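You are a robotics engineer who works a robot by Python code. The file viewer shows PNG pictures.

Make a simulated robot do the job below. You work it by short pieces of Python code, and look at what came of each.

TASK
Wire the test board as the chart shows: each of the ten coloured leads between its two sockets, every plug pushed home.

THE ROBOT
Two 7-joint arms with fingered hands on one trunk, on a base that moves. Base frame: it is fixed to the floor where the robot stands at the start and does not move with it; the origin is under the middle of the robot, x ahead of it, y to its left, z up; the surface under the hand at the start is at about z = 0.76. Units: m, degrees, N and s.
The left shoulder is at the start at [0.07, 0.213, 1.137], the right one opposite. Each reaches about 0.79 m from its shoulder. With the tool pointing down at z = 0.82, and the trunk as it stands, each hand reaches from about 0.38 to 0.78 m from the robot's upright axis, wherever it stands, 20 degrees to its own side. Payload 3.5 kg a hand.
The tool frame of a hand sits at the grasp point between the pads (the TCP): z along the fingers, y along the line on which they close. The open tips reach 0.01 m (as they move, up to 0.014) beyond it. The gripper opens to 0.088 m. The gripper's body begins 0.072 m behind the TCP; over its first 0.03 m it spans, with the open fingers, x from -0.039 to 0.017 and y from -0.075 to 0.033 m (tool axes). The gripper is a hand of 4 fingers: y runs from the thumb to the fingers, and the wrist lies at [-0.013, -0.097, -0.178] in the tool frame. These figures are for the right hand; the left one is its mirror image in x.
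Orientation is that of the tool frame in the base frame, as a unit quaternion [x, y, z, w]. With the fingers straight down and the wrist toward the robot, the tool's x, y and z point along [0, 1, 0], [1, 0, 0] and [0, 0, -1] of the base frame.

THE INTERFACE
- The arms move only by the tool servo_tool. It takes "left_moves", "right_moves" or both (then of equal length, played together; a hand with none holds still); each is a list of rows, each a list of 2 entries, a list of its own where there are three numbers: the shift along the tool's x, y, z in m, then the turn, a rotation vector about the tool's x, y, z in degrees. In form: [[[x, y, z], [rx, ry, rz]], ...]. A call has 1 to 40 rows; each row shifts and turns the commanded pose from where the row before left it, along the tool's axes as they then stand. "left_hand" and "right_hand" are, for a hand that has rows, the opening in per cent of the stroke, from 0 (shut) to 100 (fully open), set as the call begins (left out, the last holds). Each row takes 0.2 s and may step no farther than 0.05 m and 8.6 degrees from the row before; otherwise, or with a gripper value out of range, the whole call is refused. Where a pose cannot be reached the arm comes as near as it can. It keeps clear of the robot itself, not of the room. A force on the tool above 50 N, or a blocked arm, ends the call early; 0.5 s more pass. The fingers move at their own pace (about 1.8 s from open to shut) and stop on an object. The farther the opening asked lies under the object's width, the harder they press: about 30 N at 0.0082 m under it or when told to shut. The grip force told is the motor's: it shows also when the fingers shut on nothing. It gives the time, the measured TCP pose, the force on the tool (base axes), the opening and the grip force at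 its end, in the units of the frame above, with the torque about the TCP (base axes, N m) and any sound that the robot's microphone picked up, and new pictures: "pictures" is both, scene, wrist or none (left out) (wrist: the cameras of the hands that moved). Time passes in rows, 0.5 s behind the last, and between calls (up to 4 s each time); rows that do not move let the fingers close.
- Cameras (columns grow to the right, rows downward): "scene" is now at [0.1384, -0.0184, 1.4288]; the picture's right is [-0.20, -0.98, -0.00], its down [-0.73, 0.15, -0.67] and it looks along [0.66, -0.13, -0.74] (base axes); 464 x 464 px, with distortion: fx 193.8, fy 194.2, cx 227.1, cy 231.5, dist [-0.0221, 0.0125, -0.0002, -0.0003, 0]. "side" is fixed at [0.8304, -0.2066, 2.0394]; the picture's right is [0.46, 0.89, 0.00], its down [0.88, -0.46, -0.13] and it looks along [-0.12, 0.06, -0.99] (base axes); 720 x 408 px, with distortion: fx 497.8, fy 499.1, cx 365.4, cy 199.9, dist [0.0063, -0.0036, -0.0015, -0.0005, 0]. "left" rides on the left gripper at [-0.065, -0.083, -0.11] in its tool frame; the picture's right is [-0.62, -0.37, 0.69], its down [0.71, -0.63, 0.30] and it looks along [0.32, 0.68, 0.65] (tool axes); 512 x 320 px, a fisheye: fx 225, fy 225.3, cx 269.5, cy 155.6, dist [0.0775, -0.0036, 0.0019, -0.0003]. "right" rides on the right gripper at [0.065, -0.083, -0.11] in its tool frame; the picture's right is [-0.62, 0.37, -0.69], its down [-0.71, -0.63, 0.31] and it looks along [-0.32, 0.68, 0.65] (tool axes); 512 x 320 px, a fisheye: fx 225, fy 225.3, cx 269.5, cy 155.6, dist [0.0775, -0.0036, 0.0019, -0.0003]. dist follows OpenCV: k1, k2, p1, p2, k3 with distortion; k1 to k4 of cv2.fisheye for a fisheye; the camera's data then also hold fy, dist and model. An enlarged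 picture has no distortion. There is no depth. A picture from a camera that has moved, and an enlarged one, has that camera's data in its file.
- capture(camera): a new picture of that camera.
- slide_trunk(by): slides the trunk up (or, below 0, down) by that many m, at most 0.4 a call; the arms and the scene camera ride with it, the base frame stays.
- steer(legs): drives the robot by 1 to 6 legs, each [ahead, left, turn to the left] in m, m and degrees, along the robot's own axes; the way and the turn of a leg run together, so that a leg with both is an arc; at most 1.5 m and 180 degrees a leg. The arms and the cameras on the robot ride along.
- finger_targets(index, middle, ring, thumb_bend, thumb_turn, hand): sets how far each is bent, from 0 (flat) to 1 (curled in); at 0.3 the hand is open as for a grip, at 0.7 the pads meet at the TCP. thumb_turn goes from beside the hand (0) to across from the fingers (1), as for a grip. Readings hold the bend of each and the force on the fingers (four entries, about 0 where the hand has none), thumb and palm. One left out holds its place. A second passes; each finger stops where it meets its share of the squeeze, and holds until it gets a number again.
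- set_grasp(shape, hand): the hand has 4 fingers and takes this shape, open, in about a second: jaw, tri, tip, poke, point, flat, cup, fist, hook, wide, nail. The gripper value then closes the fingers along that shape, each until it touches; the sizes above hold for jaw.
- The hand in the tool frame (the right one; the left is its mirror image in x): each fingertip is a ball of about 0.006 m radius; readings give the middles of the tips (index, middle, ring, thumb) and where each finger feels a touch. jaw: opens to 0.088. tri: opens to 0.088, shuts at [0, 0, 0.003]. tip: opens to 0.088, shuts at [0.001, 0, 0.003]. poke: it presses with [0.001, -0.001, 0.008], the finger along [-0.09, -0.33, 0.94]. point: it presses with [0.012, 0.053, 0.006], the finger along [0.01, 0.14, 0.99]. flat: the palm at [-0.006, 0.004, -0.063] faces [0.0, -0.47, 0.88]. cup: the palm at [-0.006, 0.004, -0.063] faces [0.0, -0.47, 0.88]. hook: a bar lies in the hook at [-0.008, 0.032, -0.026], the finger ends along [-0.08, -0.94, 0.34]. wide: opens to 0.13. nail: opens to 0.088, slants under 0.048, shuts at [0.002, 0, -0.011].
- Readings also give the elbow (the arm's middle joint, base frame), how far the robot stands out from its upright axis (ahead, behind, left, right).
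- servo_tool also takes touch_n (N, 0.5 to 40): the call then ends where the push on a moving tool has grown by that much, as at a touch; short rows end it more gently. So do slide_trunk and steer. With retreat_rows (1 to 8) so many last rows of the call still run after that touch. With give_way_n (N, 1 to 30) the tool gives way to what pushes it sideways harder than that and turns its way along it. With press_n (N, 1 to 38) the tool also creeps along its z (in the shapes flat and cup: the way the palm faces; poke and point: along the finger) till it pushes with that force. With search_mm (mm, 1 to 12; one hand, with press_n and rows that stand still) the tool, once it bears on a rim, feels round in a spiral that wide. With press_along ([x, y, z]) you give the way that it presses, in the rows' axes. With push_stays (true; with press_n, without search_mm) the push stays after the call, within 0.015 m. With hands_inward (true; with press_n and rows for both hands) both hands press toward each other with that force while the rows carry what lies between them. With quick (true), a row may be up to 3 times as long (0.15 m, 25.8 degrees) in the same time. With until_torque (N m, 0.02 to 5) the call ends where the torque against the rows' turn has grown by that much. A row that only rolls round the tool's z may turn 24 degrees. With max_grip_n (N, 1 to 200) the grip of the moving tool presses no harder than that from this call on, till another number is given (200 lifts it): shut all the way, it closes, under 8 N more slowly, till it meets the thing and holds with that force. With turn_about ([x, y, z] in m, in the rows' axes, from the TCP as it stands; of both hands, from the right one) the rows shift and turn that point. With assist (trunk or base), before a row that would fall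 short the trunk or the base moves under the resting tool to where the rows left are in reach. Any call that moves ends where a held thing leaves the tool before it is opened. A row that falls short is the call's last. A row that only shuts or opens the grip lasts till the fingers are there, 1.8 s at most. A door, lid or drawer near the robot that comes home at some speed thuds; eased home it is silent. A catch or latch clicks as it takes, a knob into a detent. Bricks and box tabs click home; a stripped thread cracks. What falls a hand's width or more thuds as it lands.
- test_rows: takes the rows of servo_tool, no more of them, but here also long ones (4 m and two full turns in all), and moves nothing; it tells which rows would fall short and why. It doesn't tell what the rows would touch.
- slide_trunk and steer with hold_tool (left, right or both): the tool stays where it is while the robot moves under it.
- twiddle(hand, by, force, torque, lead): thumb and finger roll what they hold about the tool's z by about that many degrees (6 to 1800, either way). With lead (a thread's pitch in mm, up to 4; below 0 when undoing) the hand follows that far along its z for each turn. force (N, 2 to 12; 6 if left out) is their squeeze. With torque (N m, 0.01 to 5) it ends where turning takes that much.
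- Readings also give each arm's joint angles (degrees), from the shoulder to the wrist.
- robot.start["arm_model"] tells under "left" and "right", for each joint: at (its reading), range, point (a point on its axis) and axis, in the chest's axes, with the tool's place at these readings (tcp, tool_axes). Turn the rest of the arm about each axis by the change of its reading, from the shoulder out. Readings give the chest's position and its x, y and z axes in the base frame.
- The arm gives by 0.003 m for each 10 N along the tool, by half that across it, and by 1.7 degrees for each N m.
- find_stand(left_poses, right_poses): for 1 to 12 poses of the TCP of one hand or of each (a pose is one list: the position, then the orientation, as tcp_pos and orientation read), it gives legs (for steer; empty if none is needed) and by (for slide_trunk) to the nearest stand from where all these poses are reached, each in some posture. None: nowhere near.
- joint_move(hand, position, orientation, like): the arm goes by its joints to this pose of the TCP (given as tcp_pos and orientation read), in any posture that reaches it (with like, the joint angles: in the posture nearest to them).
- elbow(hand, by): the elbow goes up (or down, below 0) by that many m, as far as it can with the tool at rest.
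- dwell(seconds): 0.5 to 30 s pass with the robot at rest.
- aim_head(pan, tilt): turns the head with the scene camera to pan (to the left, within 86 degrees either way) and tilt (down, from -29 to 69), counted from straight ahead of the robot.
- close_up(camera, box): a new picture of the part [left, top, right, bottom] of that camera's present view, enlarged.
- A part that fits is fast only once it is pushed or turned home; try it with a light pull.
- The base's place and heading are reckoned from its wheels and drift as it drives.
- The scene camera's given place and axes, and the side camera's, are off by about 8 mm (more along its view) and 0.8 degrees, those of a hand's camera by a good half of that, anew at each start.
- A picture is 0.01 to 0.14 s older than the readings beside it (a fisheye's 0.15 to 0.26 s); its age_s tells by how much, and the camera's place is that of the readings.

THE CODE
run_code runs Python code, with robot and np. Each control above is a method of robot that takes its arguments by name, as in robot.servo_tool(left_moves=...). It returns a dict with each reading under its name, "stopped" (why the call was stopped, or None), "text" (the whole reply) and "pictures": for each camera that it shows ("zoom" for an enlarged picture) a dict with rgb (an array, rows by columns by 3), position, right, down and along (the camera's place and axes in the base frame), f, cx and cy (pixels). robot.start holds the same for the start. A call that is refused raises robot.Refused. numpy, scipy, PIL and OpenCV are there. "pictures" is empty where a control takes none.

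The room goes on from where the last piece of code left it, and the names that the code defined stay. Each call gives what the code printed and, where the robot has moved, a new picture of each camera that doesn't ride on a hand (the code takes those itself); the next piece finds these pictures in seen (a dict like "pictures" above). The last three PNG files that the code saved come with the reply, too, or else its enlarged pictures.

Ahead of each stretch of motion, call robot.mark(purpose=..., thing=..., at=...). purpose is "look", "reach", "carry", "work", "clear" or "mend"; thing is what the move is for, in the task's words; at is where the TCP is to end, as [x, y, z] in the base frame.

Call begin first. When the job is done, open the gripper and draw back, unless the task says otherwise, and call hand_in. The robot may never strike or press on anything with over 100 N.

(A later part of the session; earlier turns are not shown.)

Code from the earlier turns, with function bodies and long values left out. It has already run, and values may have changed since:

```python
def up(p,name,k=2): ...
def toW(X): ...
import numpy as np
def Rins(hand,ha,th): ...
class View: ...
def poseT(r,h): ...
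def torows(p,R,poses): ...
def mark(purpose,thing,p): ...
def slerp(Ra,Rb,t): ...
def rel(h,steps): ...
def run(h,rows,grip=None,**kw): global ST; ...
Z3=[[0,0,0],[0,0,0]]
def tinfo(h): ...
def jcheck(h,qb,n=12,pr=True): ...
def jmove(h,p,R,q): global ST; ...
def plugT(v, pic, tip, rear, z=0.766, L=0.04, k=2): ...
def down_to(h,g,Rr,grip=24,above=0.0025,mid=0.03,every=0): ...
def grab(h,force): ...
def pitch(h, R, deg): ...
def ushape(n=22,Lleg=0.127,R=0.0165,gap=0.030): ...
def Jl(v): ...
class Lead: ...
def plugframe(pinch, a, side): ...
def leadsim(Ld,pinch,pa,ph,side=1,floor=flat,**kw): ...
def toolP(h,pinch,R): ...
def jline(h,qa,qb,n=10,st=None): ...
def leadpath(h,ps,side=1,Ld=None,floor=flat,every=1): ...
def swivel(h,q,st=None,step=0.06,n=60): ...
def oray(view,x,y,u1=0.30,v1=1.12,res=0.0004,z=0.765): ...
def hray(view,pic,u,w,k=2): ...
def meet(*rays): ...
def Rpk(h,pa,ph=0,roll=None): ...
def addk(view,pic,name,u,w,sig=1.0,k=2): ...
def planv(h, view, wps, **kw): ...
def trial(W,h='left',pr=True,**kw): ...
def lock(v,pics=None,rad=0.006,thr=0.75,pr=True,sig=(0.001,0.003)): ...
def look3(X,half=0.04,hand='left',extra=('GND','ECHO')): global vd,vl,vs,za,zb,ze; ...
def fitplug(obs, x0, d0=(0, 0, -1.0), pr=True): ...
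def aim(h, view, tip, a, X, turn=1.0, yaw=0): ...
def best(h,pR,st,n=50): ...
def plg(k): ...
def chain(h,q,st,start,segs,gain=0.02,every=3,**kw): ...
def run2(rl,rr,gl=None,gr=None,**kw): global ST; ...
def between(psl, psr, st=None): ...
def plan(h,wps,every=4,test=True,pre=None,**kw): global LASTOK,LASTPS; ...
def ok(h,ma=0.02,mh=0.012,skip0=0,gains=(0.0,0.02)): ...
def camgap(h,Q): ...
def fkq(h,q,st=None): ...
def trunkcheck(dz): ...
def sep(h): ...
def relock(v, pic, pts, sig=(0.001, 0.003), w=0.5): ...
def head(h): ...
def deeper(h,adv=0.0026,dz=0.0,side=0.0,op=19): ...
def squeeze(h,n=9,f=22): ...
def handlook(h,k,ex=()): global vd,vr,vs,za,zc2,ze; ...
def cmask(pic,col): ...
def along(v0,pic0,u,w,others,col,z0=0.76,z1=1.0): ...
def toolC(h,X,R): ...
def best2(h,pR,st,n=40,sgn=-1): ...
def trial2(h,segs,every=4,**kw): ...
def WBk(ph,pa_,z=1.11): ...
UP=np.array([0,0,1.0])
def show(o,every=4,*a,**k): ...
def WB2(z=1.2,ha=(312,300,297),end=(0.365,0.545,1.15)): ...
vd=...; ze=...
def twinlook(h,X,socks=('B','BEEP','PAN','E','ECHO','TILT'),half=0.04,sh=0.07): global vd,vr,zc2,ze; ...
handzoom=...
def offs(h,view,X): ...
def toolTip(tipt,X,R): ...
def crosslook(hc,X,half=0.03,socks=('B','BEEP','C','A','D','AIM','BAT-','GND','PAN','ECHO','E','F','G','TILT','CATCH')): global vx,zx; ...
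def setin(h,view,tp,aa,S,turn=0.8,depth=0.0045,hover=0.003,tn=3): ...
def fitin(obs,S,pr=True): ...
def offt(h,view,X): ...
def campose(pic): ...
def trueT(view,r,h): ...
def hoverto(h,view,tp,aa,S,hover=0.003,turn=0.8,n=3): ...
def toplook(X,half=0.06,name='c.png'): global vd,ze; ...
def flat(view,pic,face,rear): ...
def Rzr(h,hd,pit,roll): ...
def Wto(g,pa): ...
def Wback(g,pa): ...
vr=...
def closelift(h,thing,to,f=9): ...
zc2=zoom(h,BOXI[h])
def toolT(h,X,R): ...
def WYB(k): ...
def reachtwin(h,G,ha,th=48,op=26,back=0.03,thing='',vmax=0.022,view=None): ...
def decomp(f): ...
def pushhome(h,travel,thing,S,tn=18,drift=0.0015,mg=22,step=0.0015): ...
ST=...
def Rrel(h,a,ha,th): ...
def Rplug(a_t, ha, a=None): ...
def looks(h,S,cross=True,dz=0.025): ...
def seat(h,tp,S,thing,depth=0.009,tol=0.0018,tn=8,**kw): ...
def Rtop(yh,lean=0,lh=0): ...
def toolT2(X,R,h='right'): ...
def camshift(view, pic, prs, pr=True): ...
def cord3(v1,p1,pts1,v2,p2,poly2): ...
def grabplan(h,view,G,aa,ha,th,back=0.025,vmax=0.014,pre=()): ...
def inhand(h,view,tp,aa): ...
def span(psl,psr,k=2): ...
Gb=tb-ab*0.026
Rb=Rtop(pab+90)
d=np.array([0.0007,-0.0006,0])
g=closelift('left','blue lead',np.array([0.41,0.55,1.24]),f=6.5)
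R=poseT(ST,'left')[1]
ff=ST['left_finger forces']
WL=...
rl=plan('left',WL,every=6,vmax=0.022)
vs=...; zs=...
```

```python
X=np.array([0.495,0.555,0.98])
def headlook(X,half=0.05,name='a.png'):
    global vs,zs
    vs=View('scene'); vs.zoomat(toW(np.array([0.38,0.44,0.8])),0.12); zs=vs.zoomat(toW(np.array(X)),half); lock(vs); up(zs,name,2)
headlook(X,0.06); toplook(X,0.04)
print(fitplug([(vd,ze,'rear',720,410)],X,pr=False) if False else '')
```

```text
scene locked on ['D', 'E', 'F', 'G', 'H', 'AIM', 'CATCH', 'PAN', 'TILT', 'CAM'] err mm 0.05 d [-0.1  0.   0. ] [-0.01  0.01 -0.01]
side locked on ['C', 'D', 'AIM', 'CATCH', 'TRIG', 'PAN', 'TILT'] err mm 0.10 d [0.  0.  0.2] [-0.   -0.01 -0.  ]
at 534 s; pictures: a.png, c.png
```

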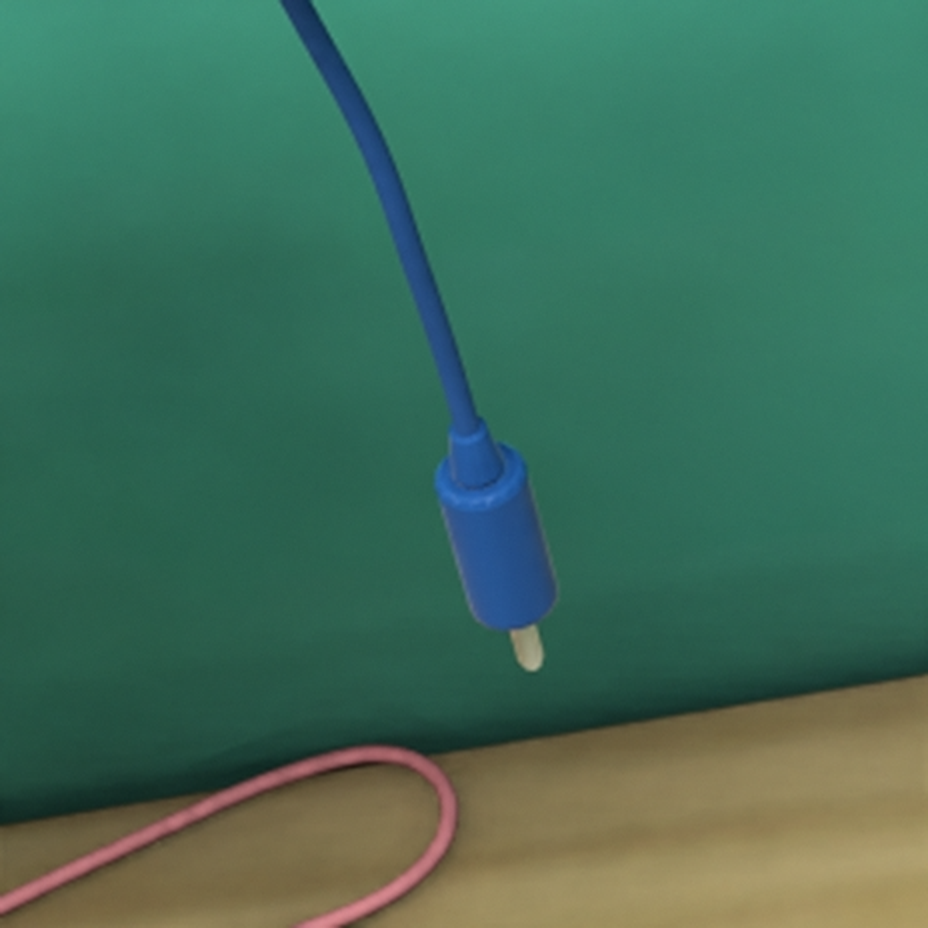

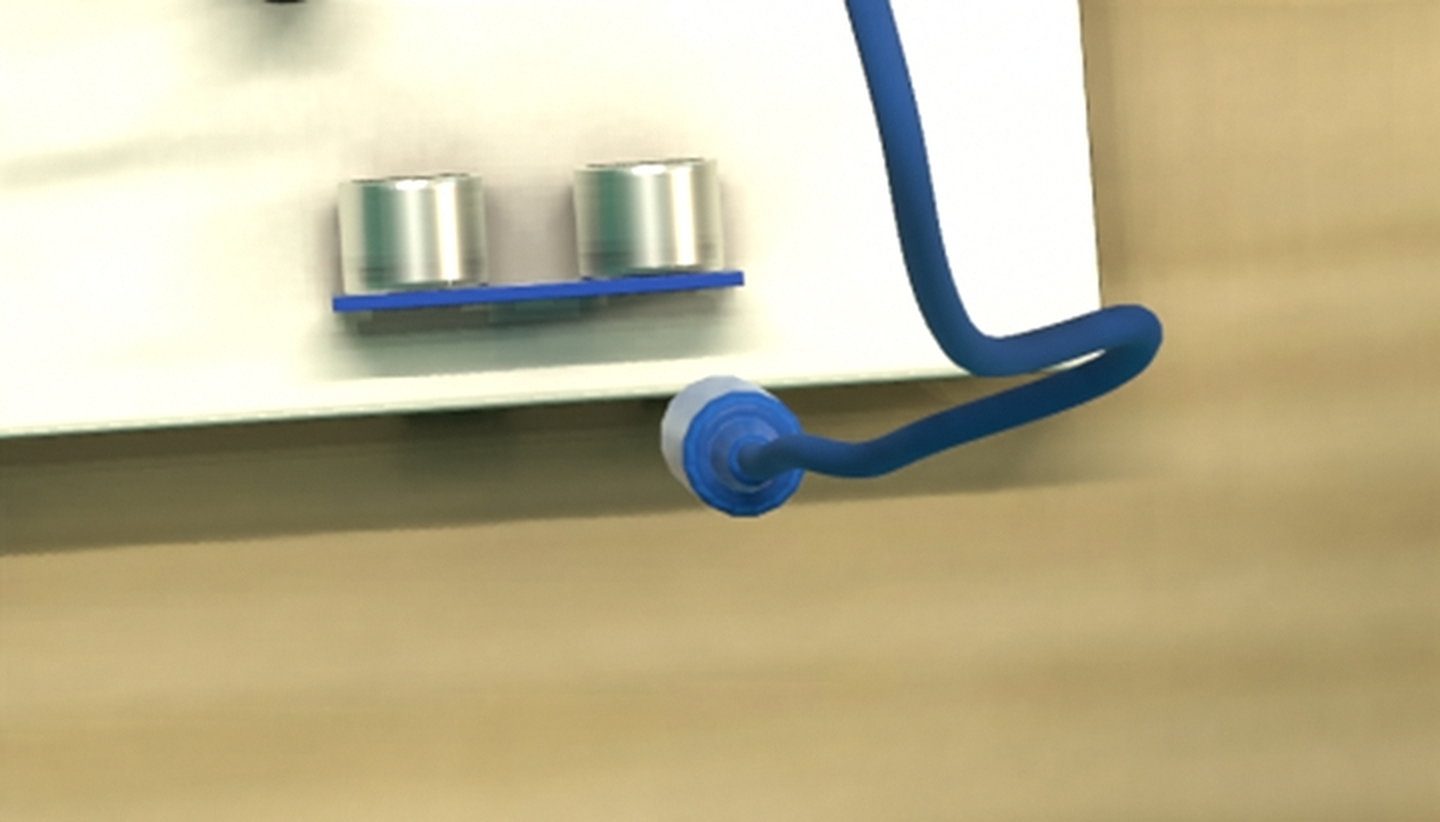

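```python
obs=[(vs,zs,'tip',531,666),(vs,zs,'face',513,597),(vs,zs,'rear',482,477),(vs,zs,'boot',467,427),(vd,ze,'rear',746,453),(vd,ze,'face',722,437),(vd,ze,'boot',755,461)]
tp,aa=fitplug(obs,X-UP*0.03)
G=tp-aa*0.029
for ha in (66,58):
    rows=grabplan('right',vr,G,aa,ha,48,back=0.03,vmax=0.018); print(ha,ok('right'),between([],LASTPS))
```

```text
plug tip [0.4966 0.5545 0.9374] dir [-0.039 -0.038 -0.999] tilt 3.1 heading -135 max res mm 0.43
gain 0.0 arm 0.064 wallB @10 hand 0.064 wallB @10 maxerr 0.000 end q [  88    5   45   30  -45  -80 -125]
gain 0.02 arm 0.064 wallB @10 hand 0.064 wallB @10 maxerr 0.000 end q [  92    7   45   38  -34  -77 -135]
11 rows: every row is in reach
arms apart 0.169 @10
66 True 0.16863980728117695
gain 0.0 arm 0.086 wallB @11 hand 0.086 wallB @11 maxerr 0.000 end q [  96    7   29   44  -54  -59 -116]
gain 0.02 arm 0.086 wallB @11 hand 0.086 wallB @11 maxerr 0.000 end q [  99   10   35   52  -38  -60 -130]
12 rows: every row is in reach
arms apart 0.162 @11
58 True 0.16215906846092334
at 534 s; pictures: scene, side
```

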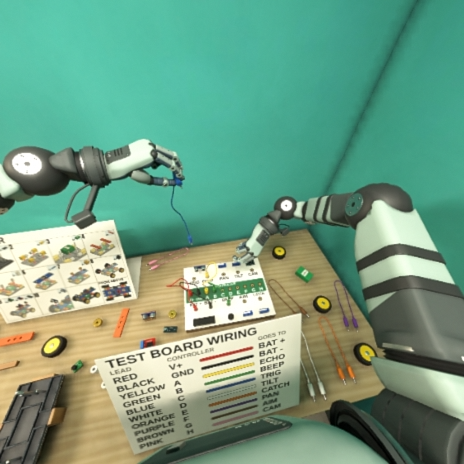

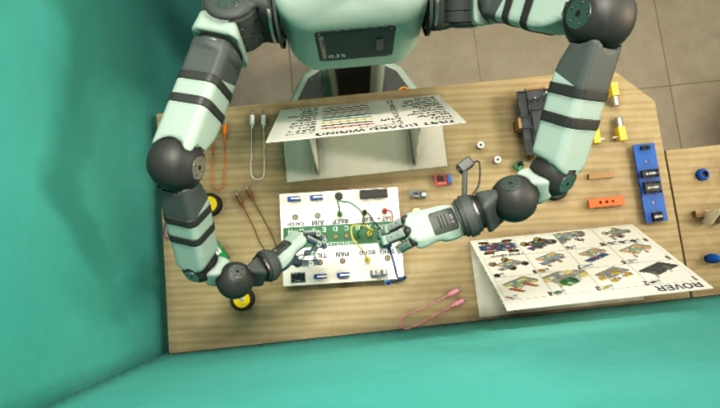

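```python
rows=grabplan('right',vr,G,aa,56,48,back=0.03,vmax=0.018)
if ok('right') and between([],LASTPS)>0.03:
    mark('reach','blue plug',G)
    run('right',rows+[Z3]*2,28)
    handzoom('right',G,0.04); headlook(G,0.05)
```

```text
gain 0.0 arm 0.091 wallB @11 hand 0.091 wallB @11 maxerr 0.000 end q [  99    6   25   47  -55  -54 -116]
gain 0.02 arm 0.091 wallB @11 hand 0.091 wallB @11 maxerr 0.000 end q [ 101   10   33   55  -38  -57 -130]
12 rows: every row is in reach
arms apart 0.161 @11
right stop: None T [0.495  0.5521 0.9682] F [ 0.3894 -0.1685 -0.2   ] w 0.0264 grip 0.2 q [ 100    6   23   50  -56  -52 -116] el [0.27 0.3  1.2 ] zc 1.18
    {'left_mean force': [-0.16, -0.07, 0.1], 'left_touch': [[-0.0069, 0.006, 0.0036], [0.0081, 0.0062, 0.0041], None, [0.0001, -0.0061, 0.0036]], 'right_mean force': [-0.15, 0.0, -0.14], "right joints allow a turn about the tool's z of": [220.0, -60.0]}
right locked on ['C', 'D', 'PAN'] err mm 0.21 d [1.5 0.3 0.3] [ 0.05 -0.1  -0.06]
side locked on ['C', 'D', 'E', 'F', 'G', 'H', 'AIM', 'CATCH', 'PAN', 'TILT', 'CAM'] err mm 0.05 d [0.  0.  0.1] [-0.   -0.01  0.02]
scene locked on ['D', 'E', 'F', 'G', 'H', 'AIM', 'CATCH', 'PAN', 'TILT', 'CAM'] err mm 0.04 d [-0.1 -0.  -0. ] [-0.01  0.01 -0.01]
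at 537 s; pictures: scene, side, b.png, c.png, a.png
```

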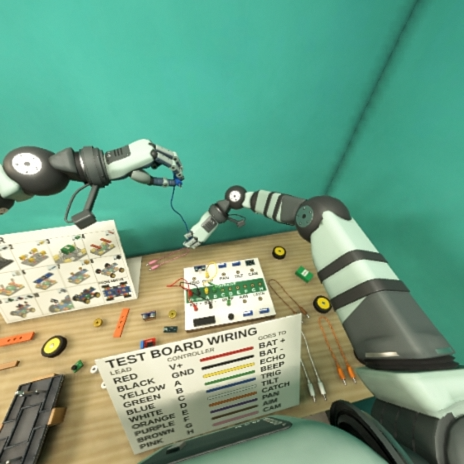

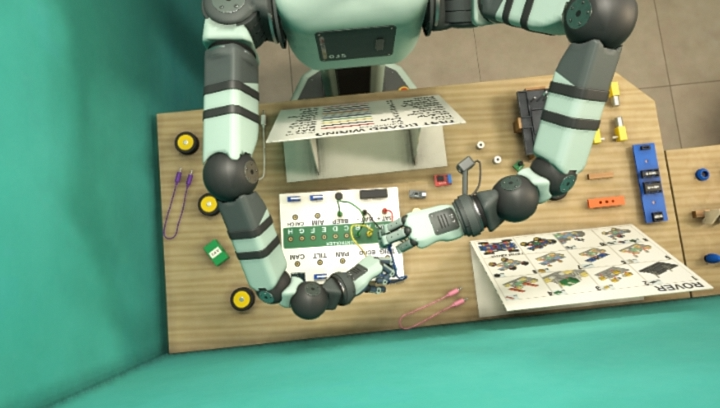

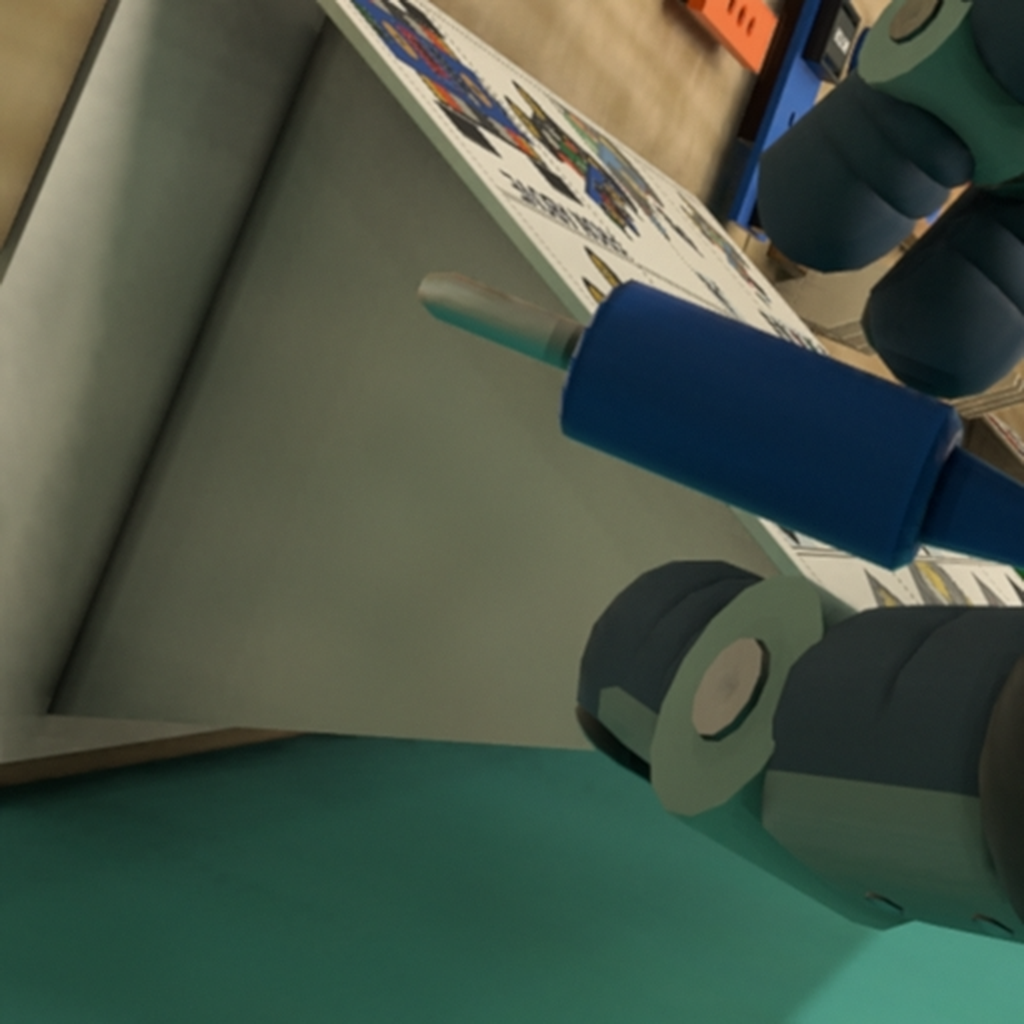

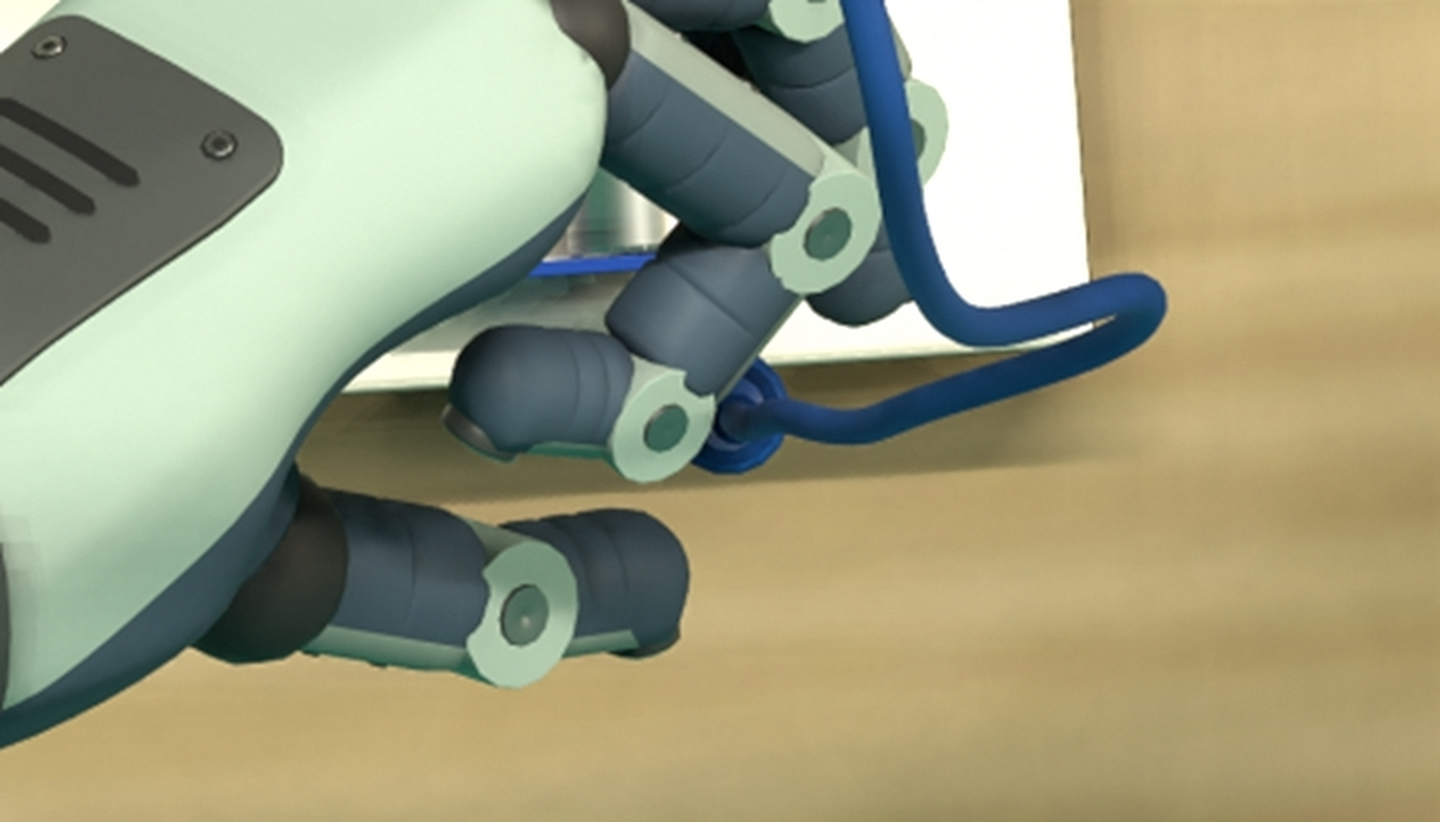

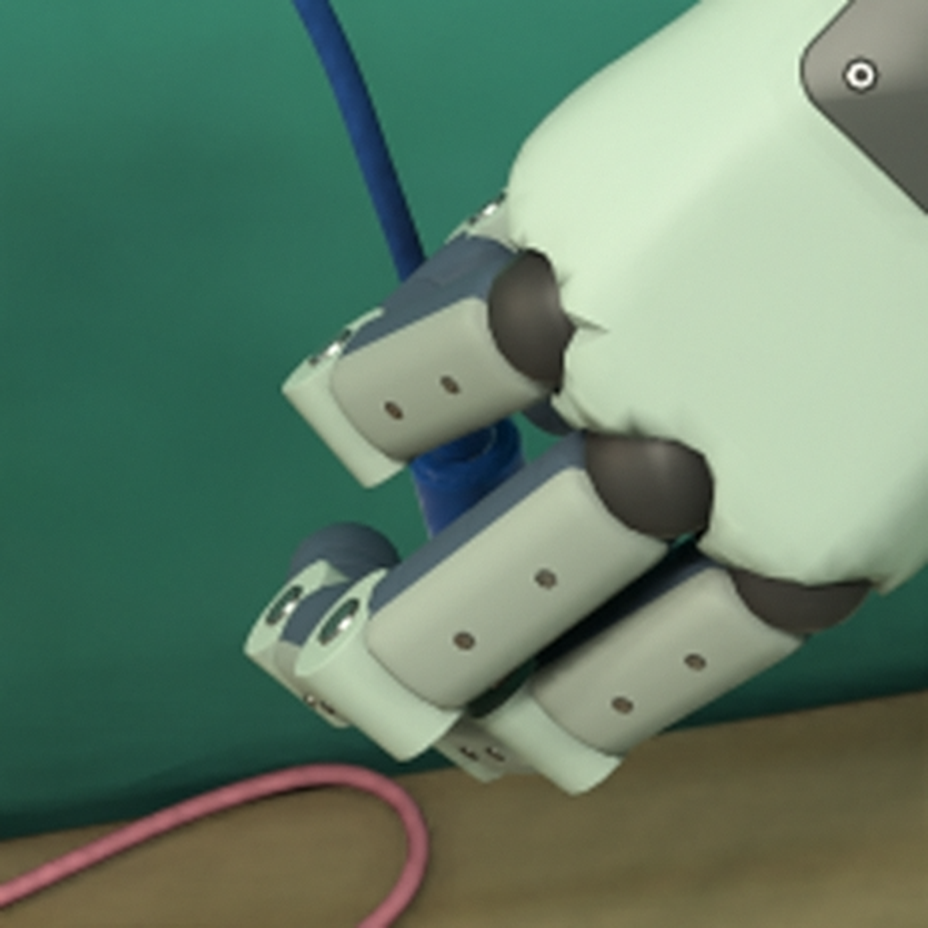

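```python
run('right',[Z3]*7,0,max_grip_n=8.5); tinfo('right')
handzoom('right',G,0.04); headlook(G+UP*0.1,0.16)
```

```text
right stop: None T [0.4952 0.5519 0.9682] F [-0.0019 -0.5385  0.2   ] w 0.0082 grip 7.3 q [ 100    6   22   50  -56  -52 -116] el [0.27 0.3  1.2 ] zc 1.1799
    {'left_mean force': [0.1, 0.01, -0.17], 'left_touch': [[-0.0057, 0.0062, 0.0049], [0.007, 0.0056, 0.0044], None, [0.0, -0.0064, 0.0029]], 'right_mean force': [0.11, -0.07, 0.02], 'right_touch': [[0.0044, 0.0018, 0.0037], [-0.0073, 0.0042, 0.002], None, [-0.0012, -0.0078, 0.0029]], "right joints allow a turn about the tool's z of": [220.0, -60.0]}
  pinch [0.497  0.5541 0.9654] ff [3.0, 2.8, 0.0, 0.0, 5.7, 0.1] tips [0.0073, 0.0059, 0.0034] [-0.0005, -0.012, 0.0019] touch [[0.0044, 0.0018, 0.0037], [-0.0073, 0.0042, 0.002], None, [-0.0012, -0.0078, 0.0029]] depth [0.0057, -0.0038, None, 0.0013]
right locked on ['C', 'D', 'PAN'] err mm 0.22 d [1.4 0.2 0.3] [ 0.04 -0.09 -0.06]
side locked on ['C', 'D', 'E', 'F', 'G', 'H', 'AIM', 'CATCH', 'TRIG', 'PAN', 'TILT', 'CAM'] err mm 0.05 d [0.  0.  0.2] [-0.   -0.01  0.01]
scene locked on ['D', 'E', 'F', 'G', 'H', 'AIM', 'CATCH', 'PAN', 'TILT', 'CAM'] err mm 0.03 d [-0.1 -0.  -0. ] [-0.01  0.01 -0.01]
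at 539 s; pictures: scene, side, b.png, c.png, a.png
```

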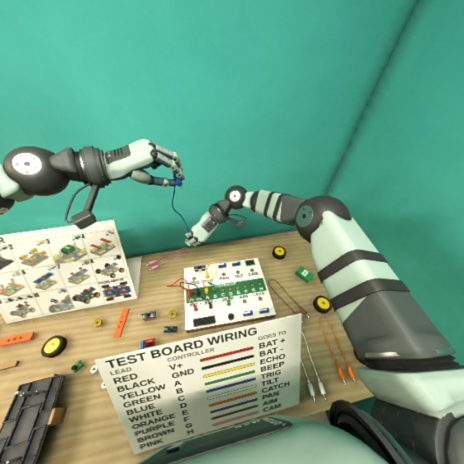

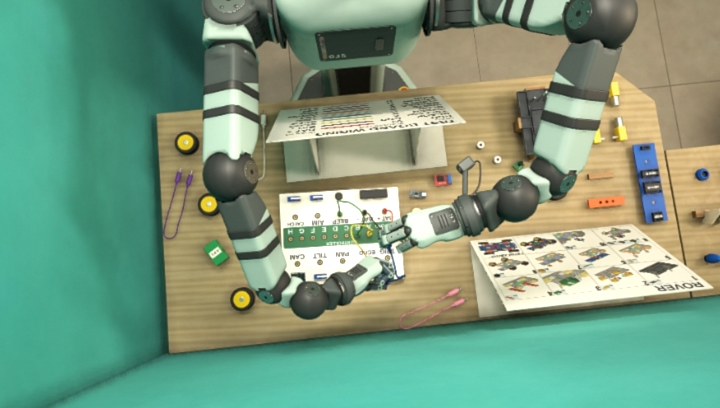

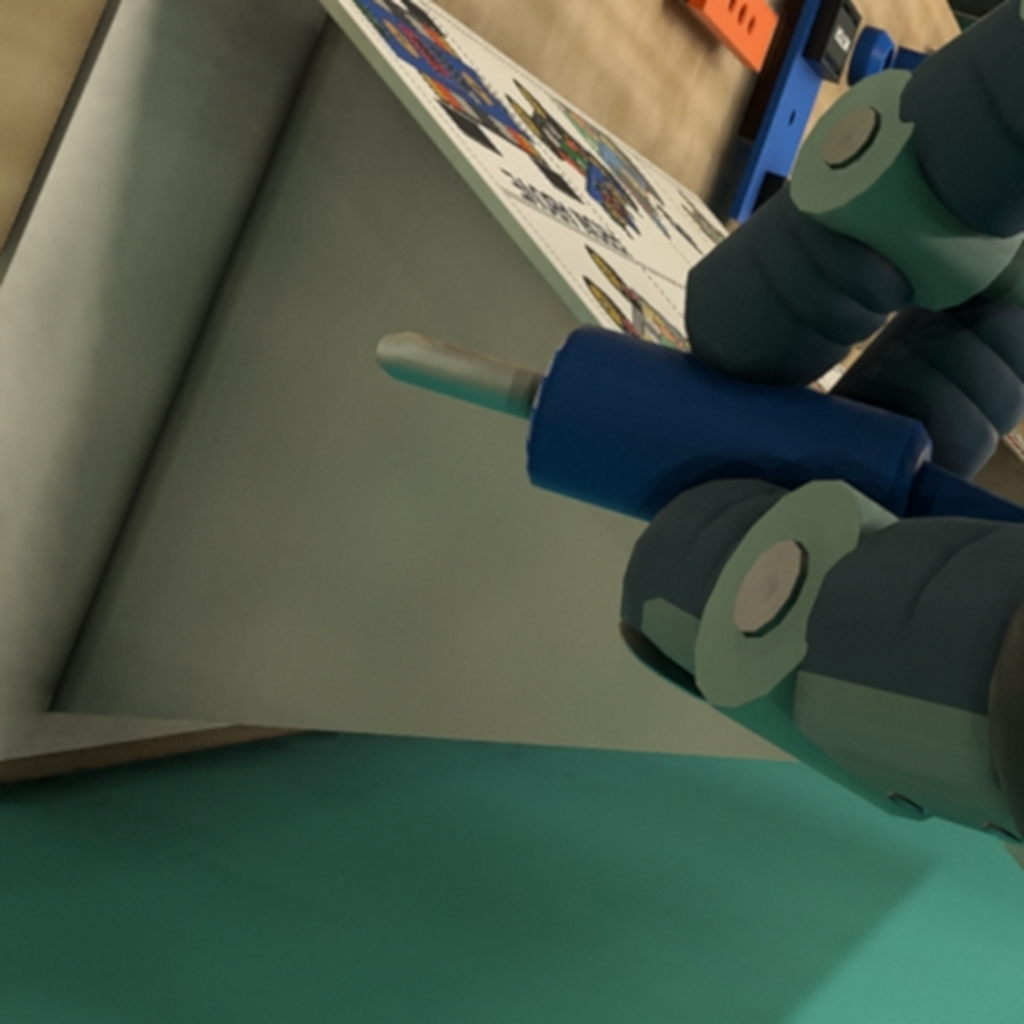

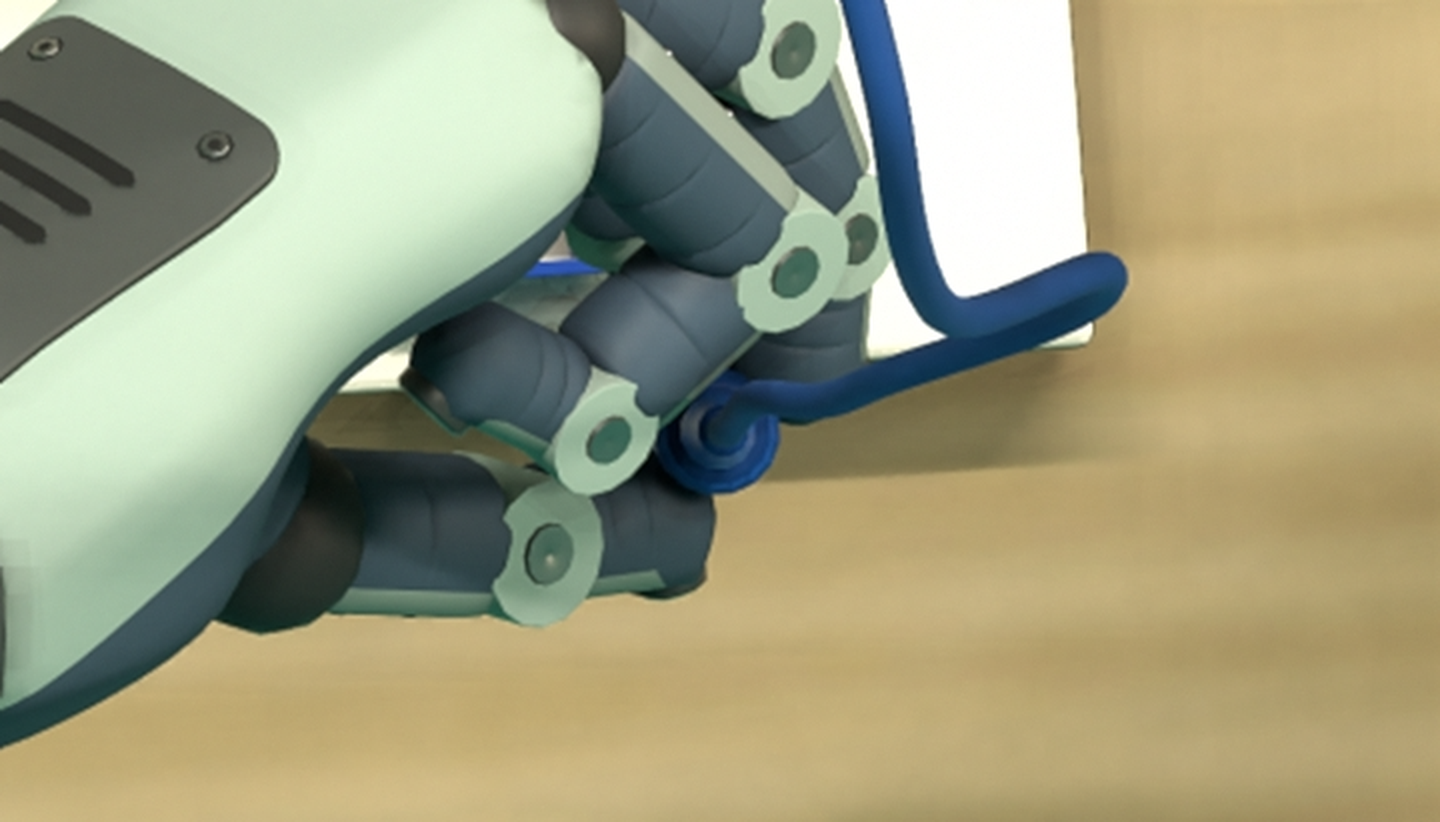

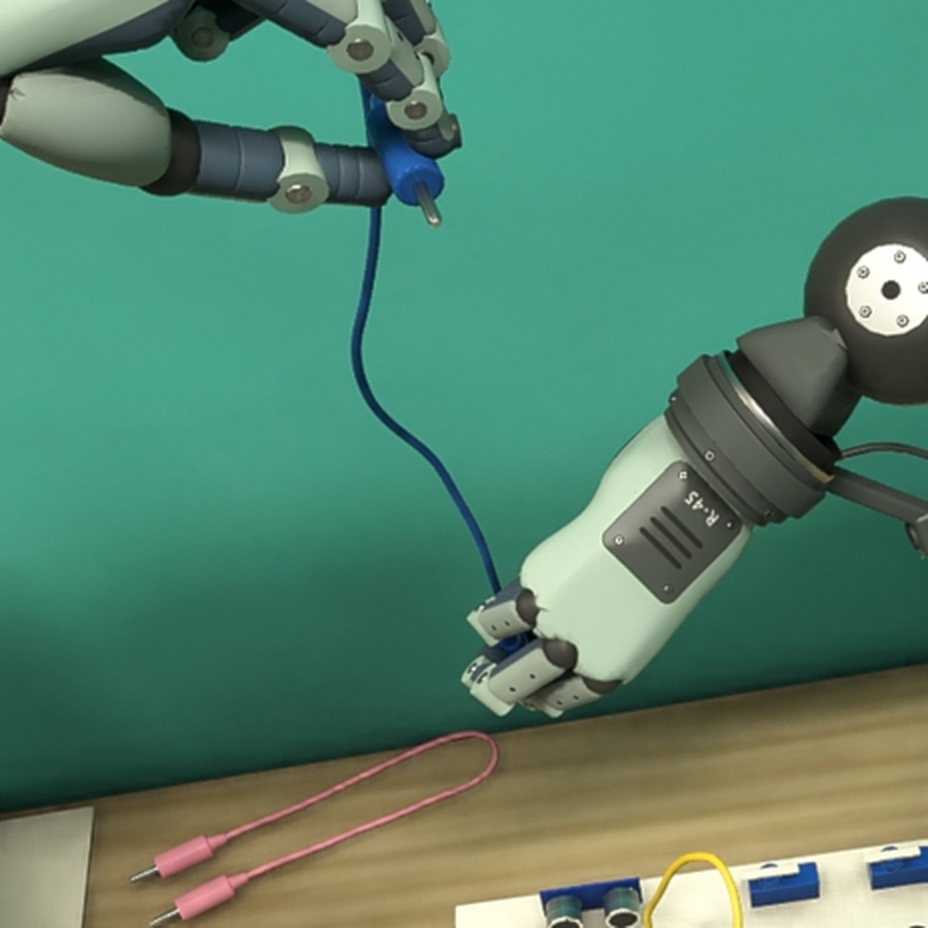

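```python
obs=[(vr,zc2,'tip',377,349),(vr,zc2,'face',557,403),(vr,zc2,'rear',897,490),(vd,ze,'rear',718,431)]
tp,aa=fitplug(obs,tp)
tipR,aR,Rt=inhand('right',vr,tp,aa)
for c in ST['right_touch']:
    if c: 
        d=np.array(c)-tipR; print('along',round(-1000*d@aR,1),'perp',np.round(1000*(d-aR*(d@aR)),1))
pL,RL=poseT(ST,'left'); pR,RR=poseT(ST,'right')
```

```text
plug tip [0.4986 0.5532 0.9352] dir [ 0.048 -0.043 -0.998] tilt 3.7 heading -42 max res mm 1.10
in tool [ 0.0218 -0.0045  0.0231] [ 0.713  -0.0733  0.6973] th 45.8
along 26.4 perp [ 1.4  4.4 -1. ]
along 36.2 perp [-3.3  6.1  4.1]
along 30.3 perp [-1.4 -5.5  0.9]
at 539 s; pictures: none, as the robot has not moved
```

```python
def resamp(p0,ps,n):
    P=[p0]+list(ps); m=len(P)-1; out=[]
    for i in range(1,n+1):
        s=i*m/n; k=min(int(s),m-1); f=s-k
        out.append((P[k][0]*(1-f)+P[k+1][0]*f, slerp(P[k][1],P[k+1][1],f)))
    return out
def both(WL,WR,vmax=0.022,every=0,**kw):
    global PSL,PSR
    plan('left',WL,every=every,vmax=vmax); a=ok('left',**kw); psl=LASTPS
    plan('right',WR,every=every,vmax=vmax); b=ok('right',**kw); psr=LASTPS
    n=max(len(psl),len(psr)); l0=poseT(ST,'left'); r0=poseT(ST,'right')
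    PSL=resamp(l0,psl,n); PSR=resamp(r0,psr,n)
    d=between(PSL,PSR)
    print('hand distance',np.round([np.linalg.norm(x[0]-y[0]) for x,y in zip(PSL,PSR)][::2],3))
    return torows(l0[0],l0[1],PSL),torows(r0[0],r0[1],PSR),(a and b),d
RLe=Rins('left',302,48); RRe=Rplug(aR,62)
WL=[(np.array([0.425,0.63,1.2]),slerp(RL,RLe,0.25)),(np.array([0.44,0.69,1.11]),slerp(RL,RLe,0.55)),(np.array([0.445,0.64,1.025]),slerp(RL,RLe,0.85)),(np.array([0.445,0.575,1.0]),RLe)]
WR=[(np.array([0.475,0.51,1.03]),slerp(RR,RRe,0.4)),(np.array([0.455,0.49,1.1]),slerp(RR,RRe,0.8)),(np.array([0.445,0.50,1.165]),RRe)]
rl,rr,good,d=both(WL,WR,every=6)
print(good,d,len(rl))
```

```text
gain 0.0 arm 0.109 rover @19 hand 0.086 rover @19 maxerr 0.000 end q [ 114    8    0   70  -74  -39 -118]
   0 [0.418 0.556 1.239] q [147  26  16  99 -53 -20 -56] e 0.000 arm 0.172 chart hand 0.199 wallB self 0.10
   6 [0.428 0.646 1.186] q [135  42  24  89 -49 -48 -80] e 0.000 arm 0.171 chart hand 0.184 wallB self 0.13
   12 [0.442 0.686 1.09 ] q [ 120   43   29   79  -47  -64 -108] e 0.000 arm 0.154 wallB hand 0.137 rover self 0.14
   18 [0.445 0.613 1.011] q [ 116   27   23   79  -43  -55 -134] e 0.000 arm 0.109 rover hand 0.089 rover self 0.11
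   21 [0.445 0.575 1.   ] q [ 116   21   23   79  -41  -51 -138] e 0.000 arm 0.113 rover hand 0.088 rover self 0.10
gain 0.02 arm 0.109 rover @19 hand 0.086 rover @19 maxerr 0.000 end q [ 116   21   23   79  -41  -51 -138]
22 rows: every row is in reach
gain 0.0 arm 0.091 wallB @0 hand 0.091 wallB @0 maxerr 0.000 end q [123  20  31  64 -63 -65 -97]
   0 [0.494 0.549 0.972] q [ 100    7   26   49  -53  -55 -117] e 0.000 arm 0.091 wallB hand 0.091 wallB self 0.07
   6 [0.463 0.495 1.068] q [ 117   20   30   69  -46  -61 -121] e 0.000 arm 0.116 wallB hand 0.115 wallB self 0.09
   12 [0.445 0.5   1.165] q [ 125   25   40   72  -38  -68 -115] e 0.000 arm 0.130 wallB hand 0.130 wallB self 0.09
   12 [0.445 0.5   1.165] q [ 125   25   40   72  -38  -68 -115] e 0.000 arm 0.130 wallB hand 0.130 wallB self 0.09
gain 0.02 arm 0.091 wallB @0 hand 0.091 wallB @0 maxerr 0.000 end q [ 125   25   40   72  -38  -68 -115]
13 rows: every row is in reach
arms apart 0.109 @21
hand distance [0.28  0.261 0.238 0.219 0.206 0.202 0.195 0.186 0.182 0.182 0.18 ]
True 0.10903326183885763 22
at 539 s; pictures: scene, side
```

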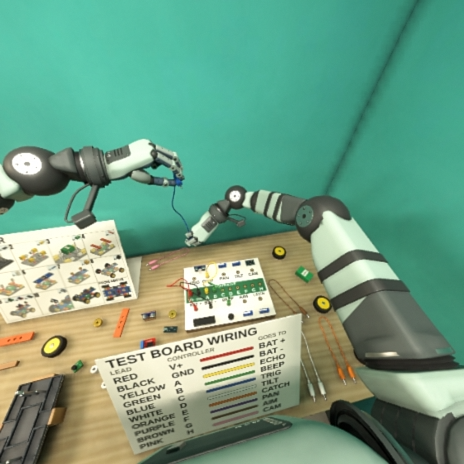

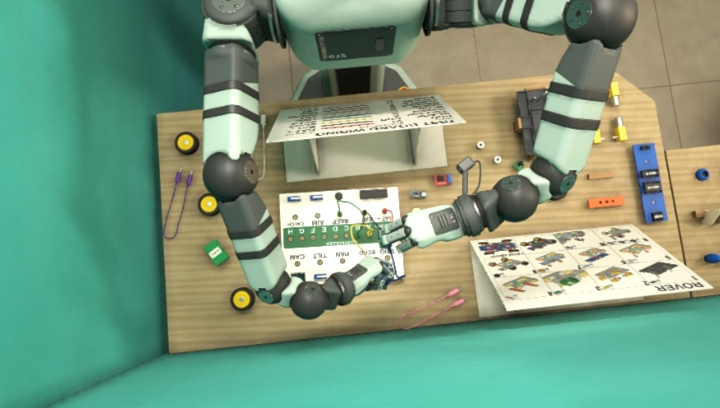

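```python
mark('carry','blue lead',WL[-1][0])
run2(rl+[Z3]*2,rr+[Z3]*2); print(ST['stopped']); tinfo('right'); tinfo('left')
X=np.array([0.445,0.55,1.08])
handzoom('right',poseT(ST,'right')[0],0.04,socks=()); headlook(X,0.17); toplook(X,0.08)
```

```text
left stop: None T [0.4473 0.574  0.9996] F [ 0.0368 -0.093  -0.7   ] w 0.0056 grip 6.6 q [ 116   11    6   73  -67  -42 -122] el [0.26 0.8  1.28] zc 1.1804
    {'left_mean force': [0.18, 0.35, -0.32], 'left_touch': [[-0.0074, 0.0064, 0.0034], [0.0071, 0.0059, 0.0041], None, [-0.0001, -0.0063, 0.0037]], 'right_mean force': [0.21, 0.05, -0.6], 'right_touch': [[0.0056, 0.0013, 0.0047], [-0.0075, 0.0035, 0.0009], None, [-0.002, -0.0084, 0.0031]], "left joints allow a turn about the tool's z of": [60.0, -150.0], "right joints allow a turn about the tool's z of": [360.0, -80.0]}
right stop: None T [0.4442 0.4994 1.1658] F [ 0.337   0.7787 -0.5   ] w 0.0063 grip 8.3 q [125  19  29  66 -65 -64 -97] el [0.23 0.24 1.32] zc 1.1804
    {'left_mean force': [0.18, 0.35, -0.32], 'left_touch': [[-0.0074, 0.0064, 0.0034], [0.0071, 0.0059, 0.0041], None, [-0.0001, -0.0063, 0.0037]], 'right_mean force': [0.21, 0.05, -0.6], 'right_touch': [[0.0056, 0.0013, 0.0047], [-0.0075, 0.0035, 0.0009], None, [-0.002, -0.0084, 0.0031]], "left joints allow a turn about the tool's z of": [60.0, -150.0], "right joints allow a turn about the tool's z of": [360.0, -80.0]}
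None
  pinch [0.4457 0.5018 1.163 ] ff [3.1, 3.6, 0.1, 0.0, 6.8, 0.1] tips [0.0065, 0.005, 0.0029] [-0.0017, -0.0121, 0.002] touch [[0.0056, 0.0013, 0.0047], [-0.0075, 0.0035, 0.0009], None, [-0.002, -0.0084, 0.0031]] depth [0.0072, -0.0049, None, 0.0014]
  pinch [0.4491 0.5716 0.9969] ff [3.0, 2.7, 0.0, 0.0, 6.2, 0.0] tips [-0.0079, 0.0097, 0.0022] [-0.0006, -0.0101, 0.0035] touch [[-0.0074, 0.0064, 0.0034], [0.0071, 0.0059, 0.0041], None, [-0.0001, -0.0063, 0.0037]] depth [0.0078, -0.0025, None, 0.0026]
right no sockets
side locked on ['F', 'G', 'H', 'AIM', 'CATCH'] err mm 0.05 d [ 0. -0.  0.] [-0.   -0.01  0.01]
scene locked on ['D', 'E', 'G', 'H', 'AIM', 'CATCH', 'CAM', 'F', 'TRIG', 'PAN', 'TILT'] err mm 0.07 d [ 0.  -0.  -0.1] [-0.01  0.02 -0.  ]
side locked on ['F', 'G', 'H', 'AIM', 'CATCH'] err mm 0.05 d [ 0. -0.  0.] [-0.   -0.01  0.01]
at 544 s; pictures: scene, side, b.png, a.png, c.png
```

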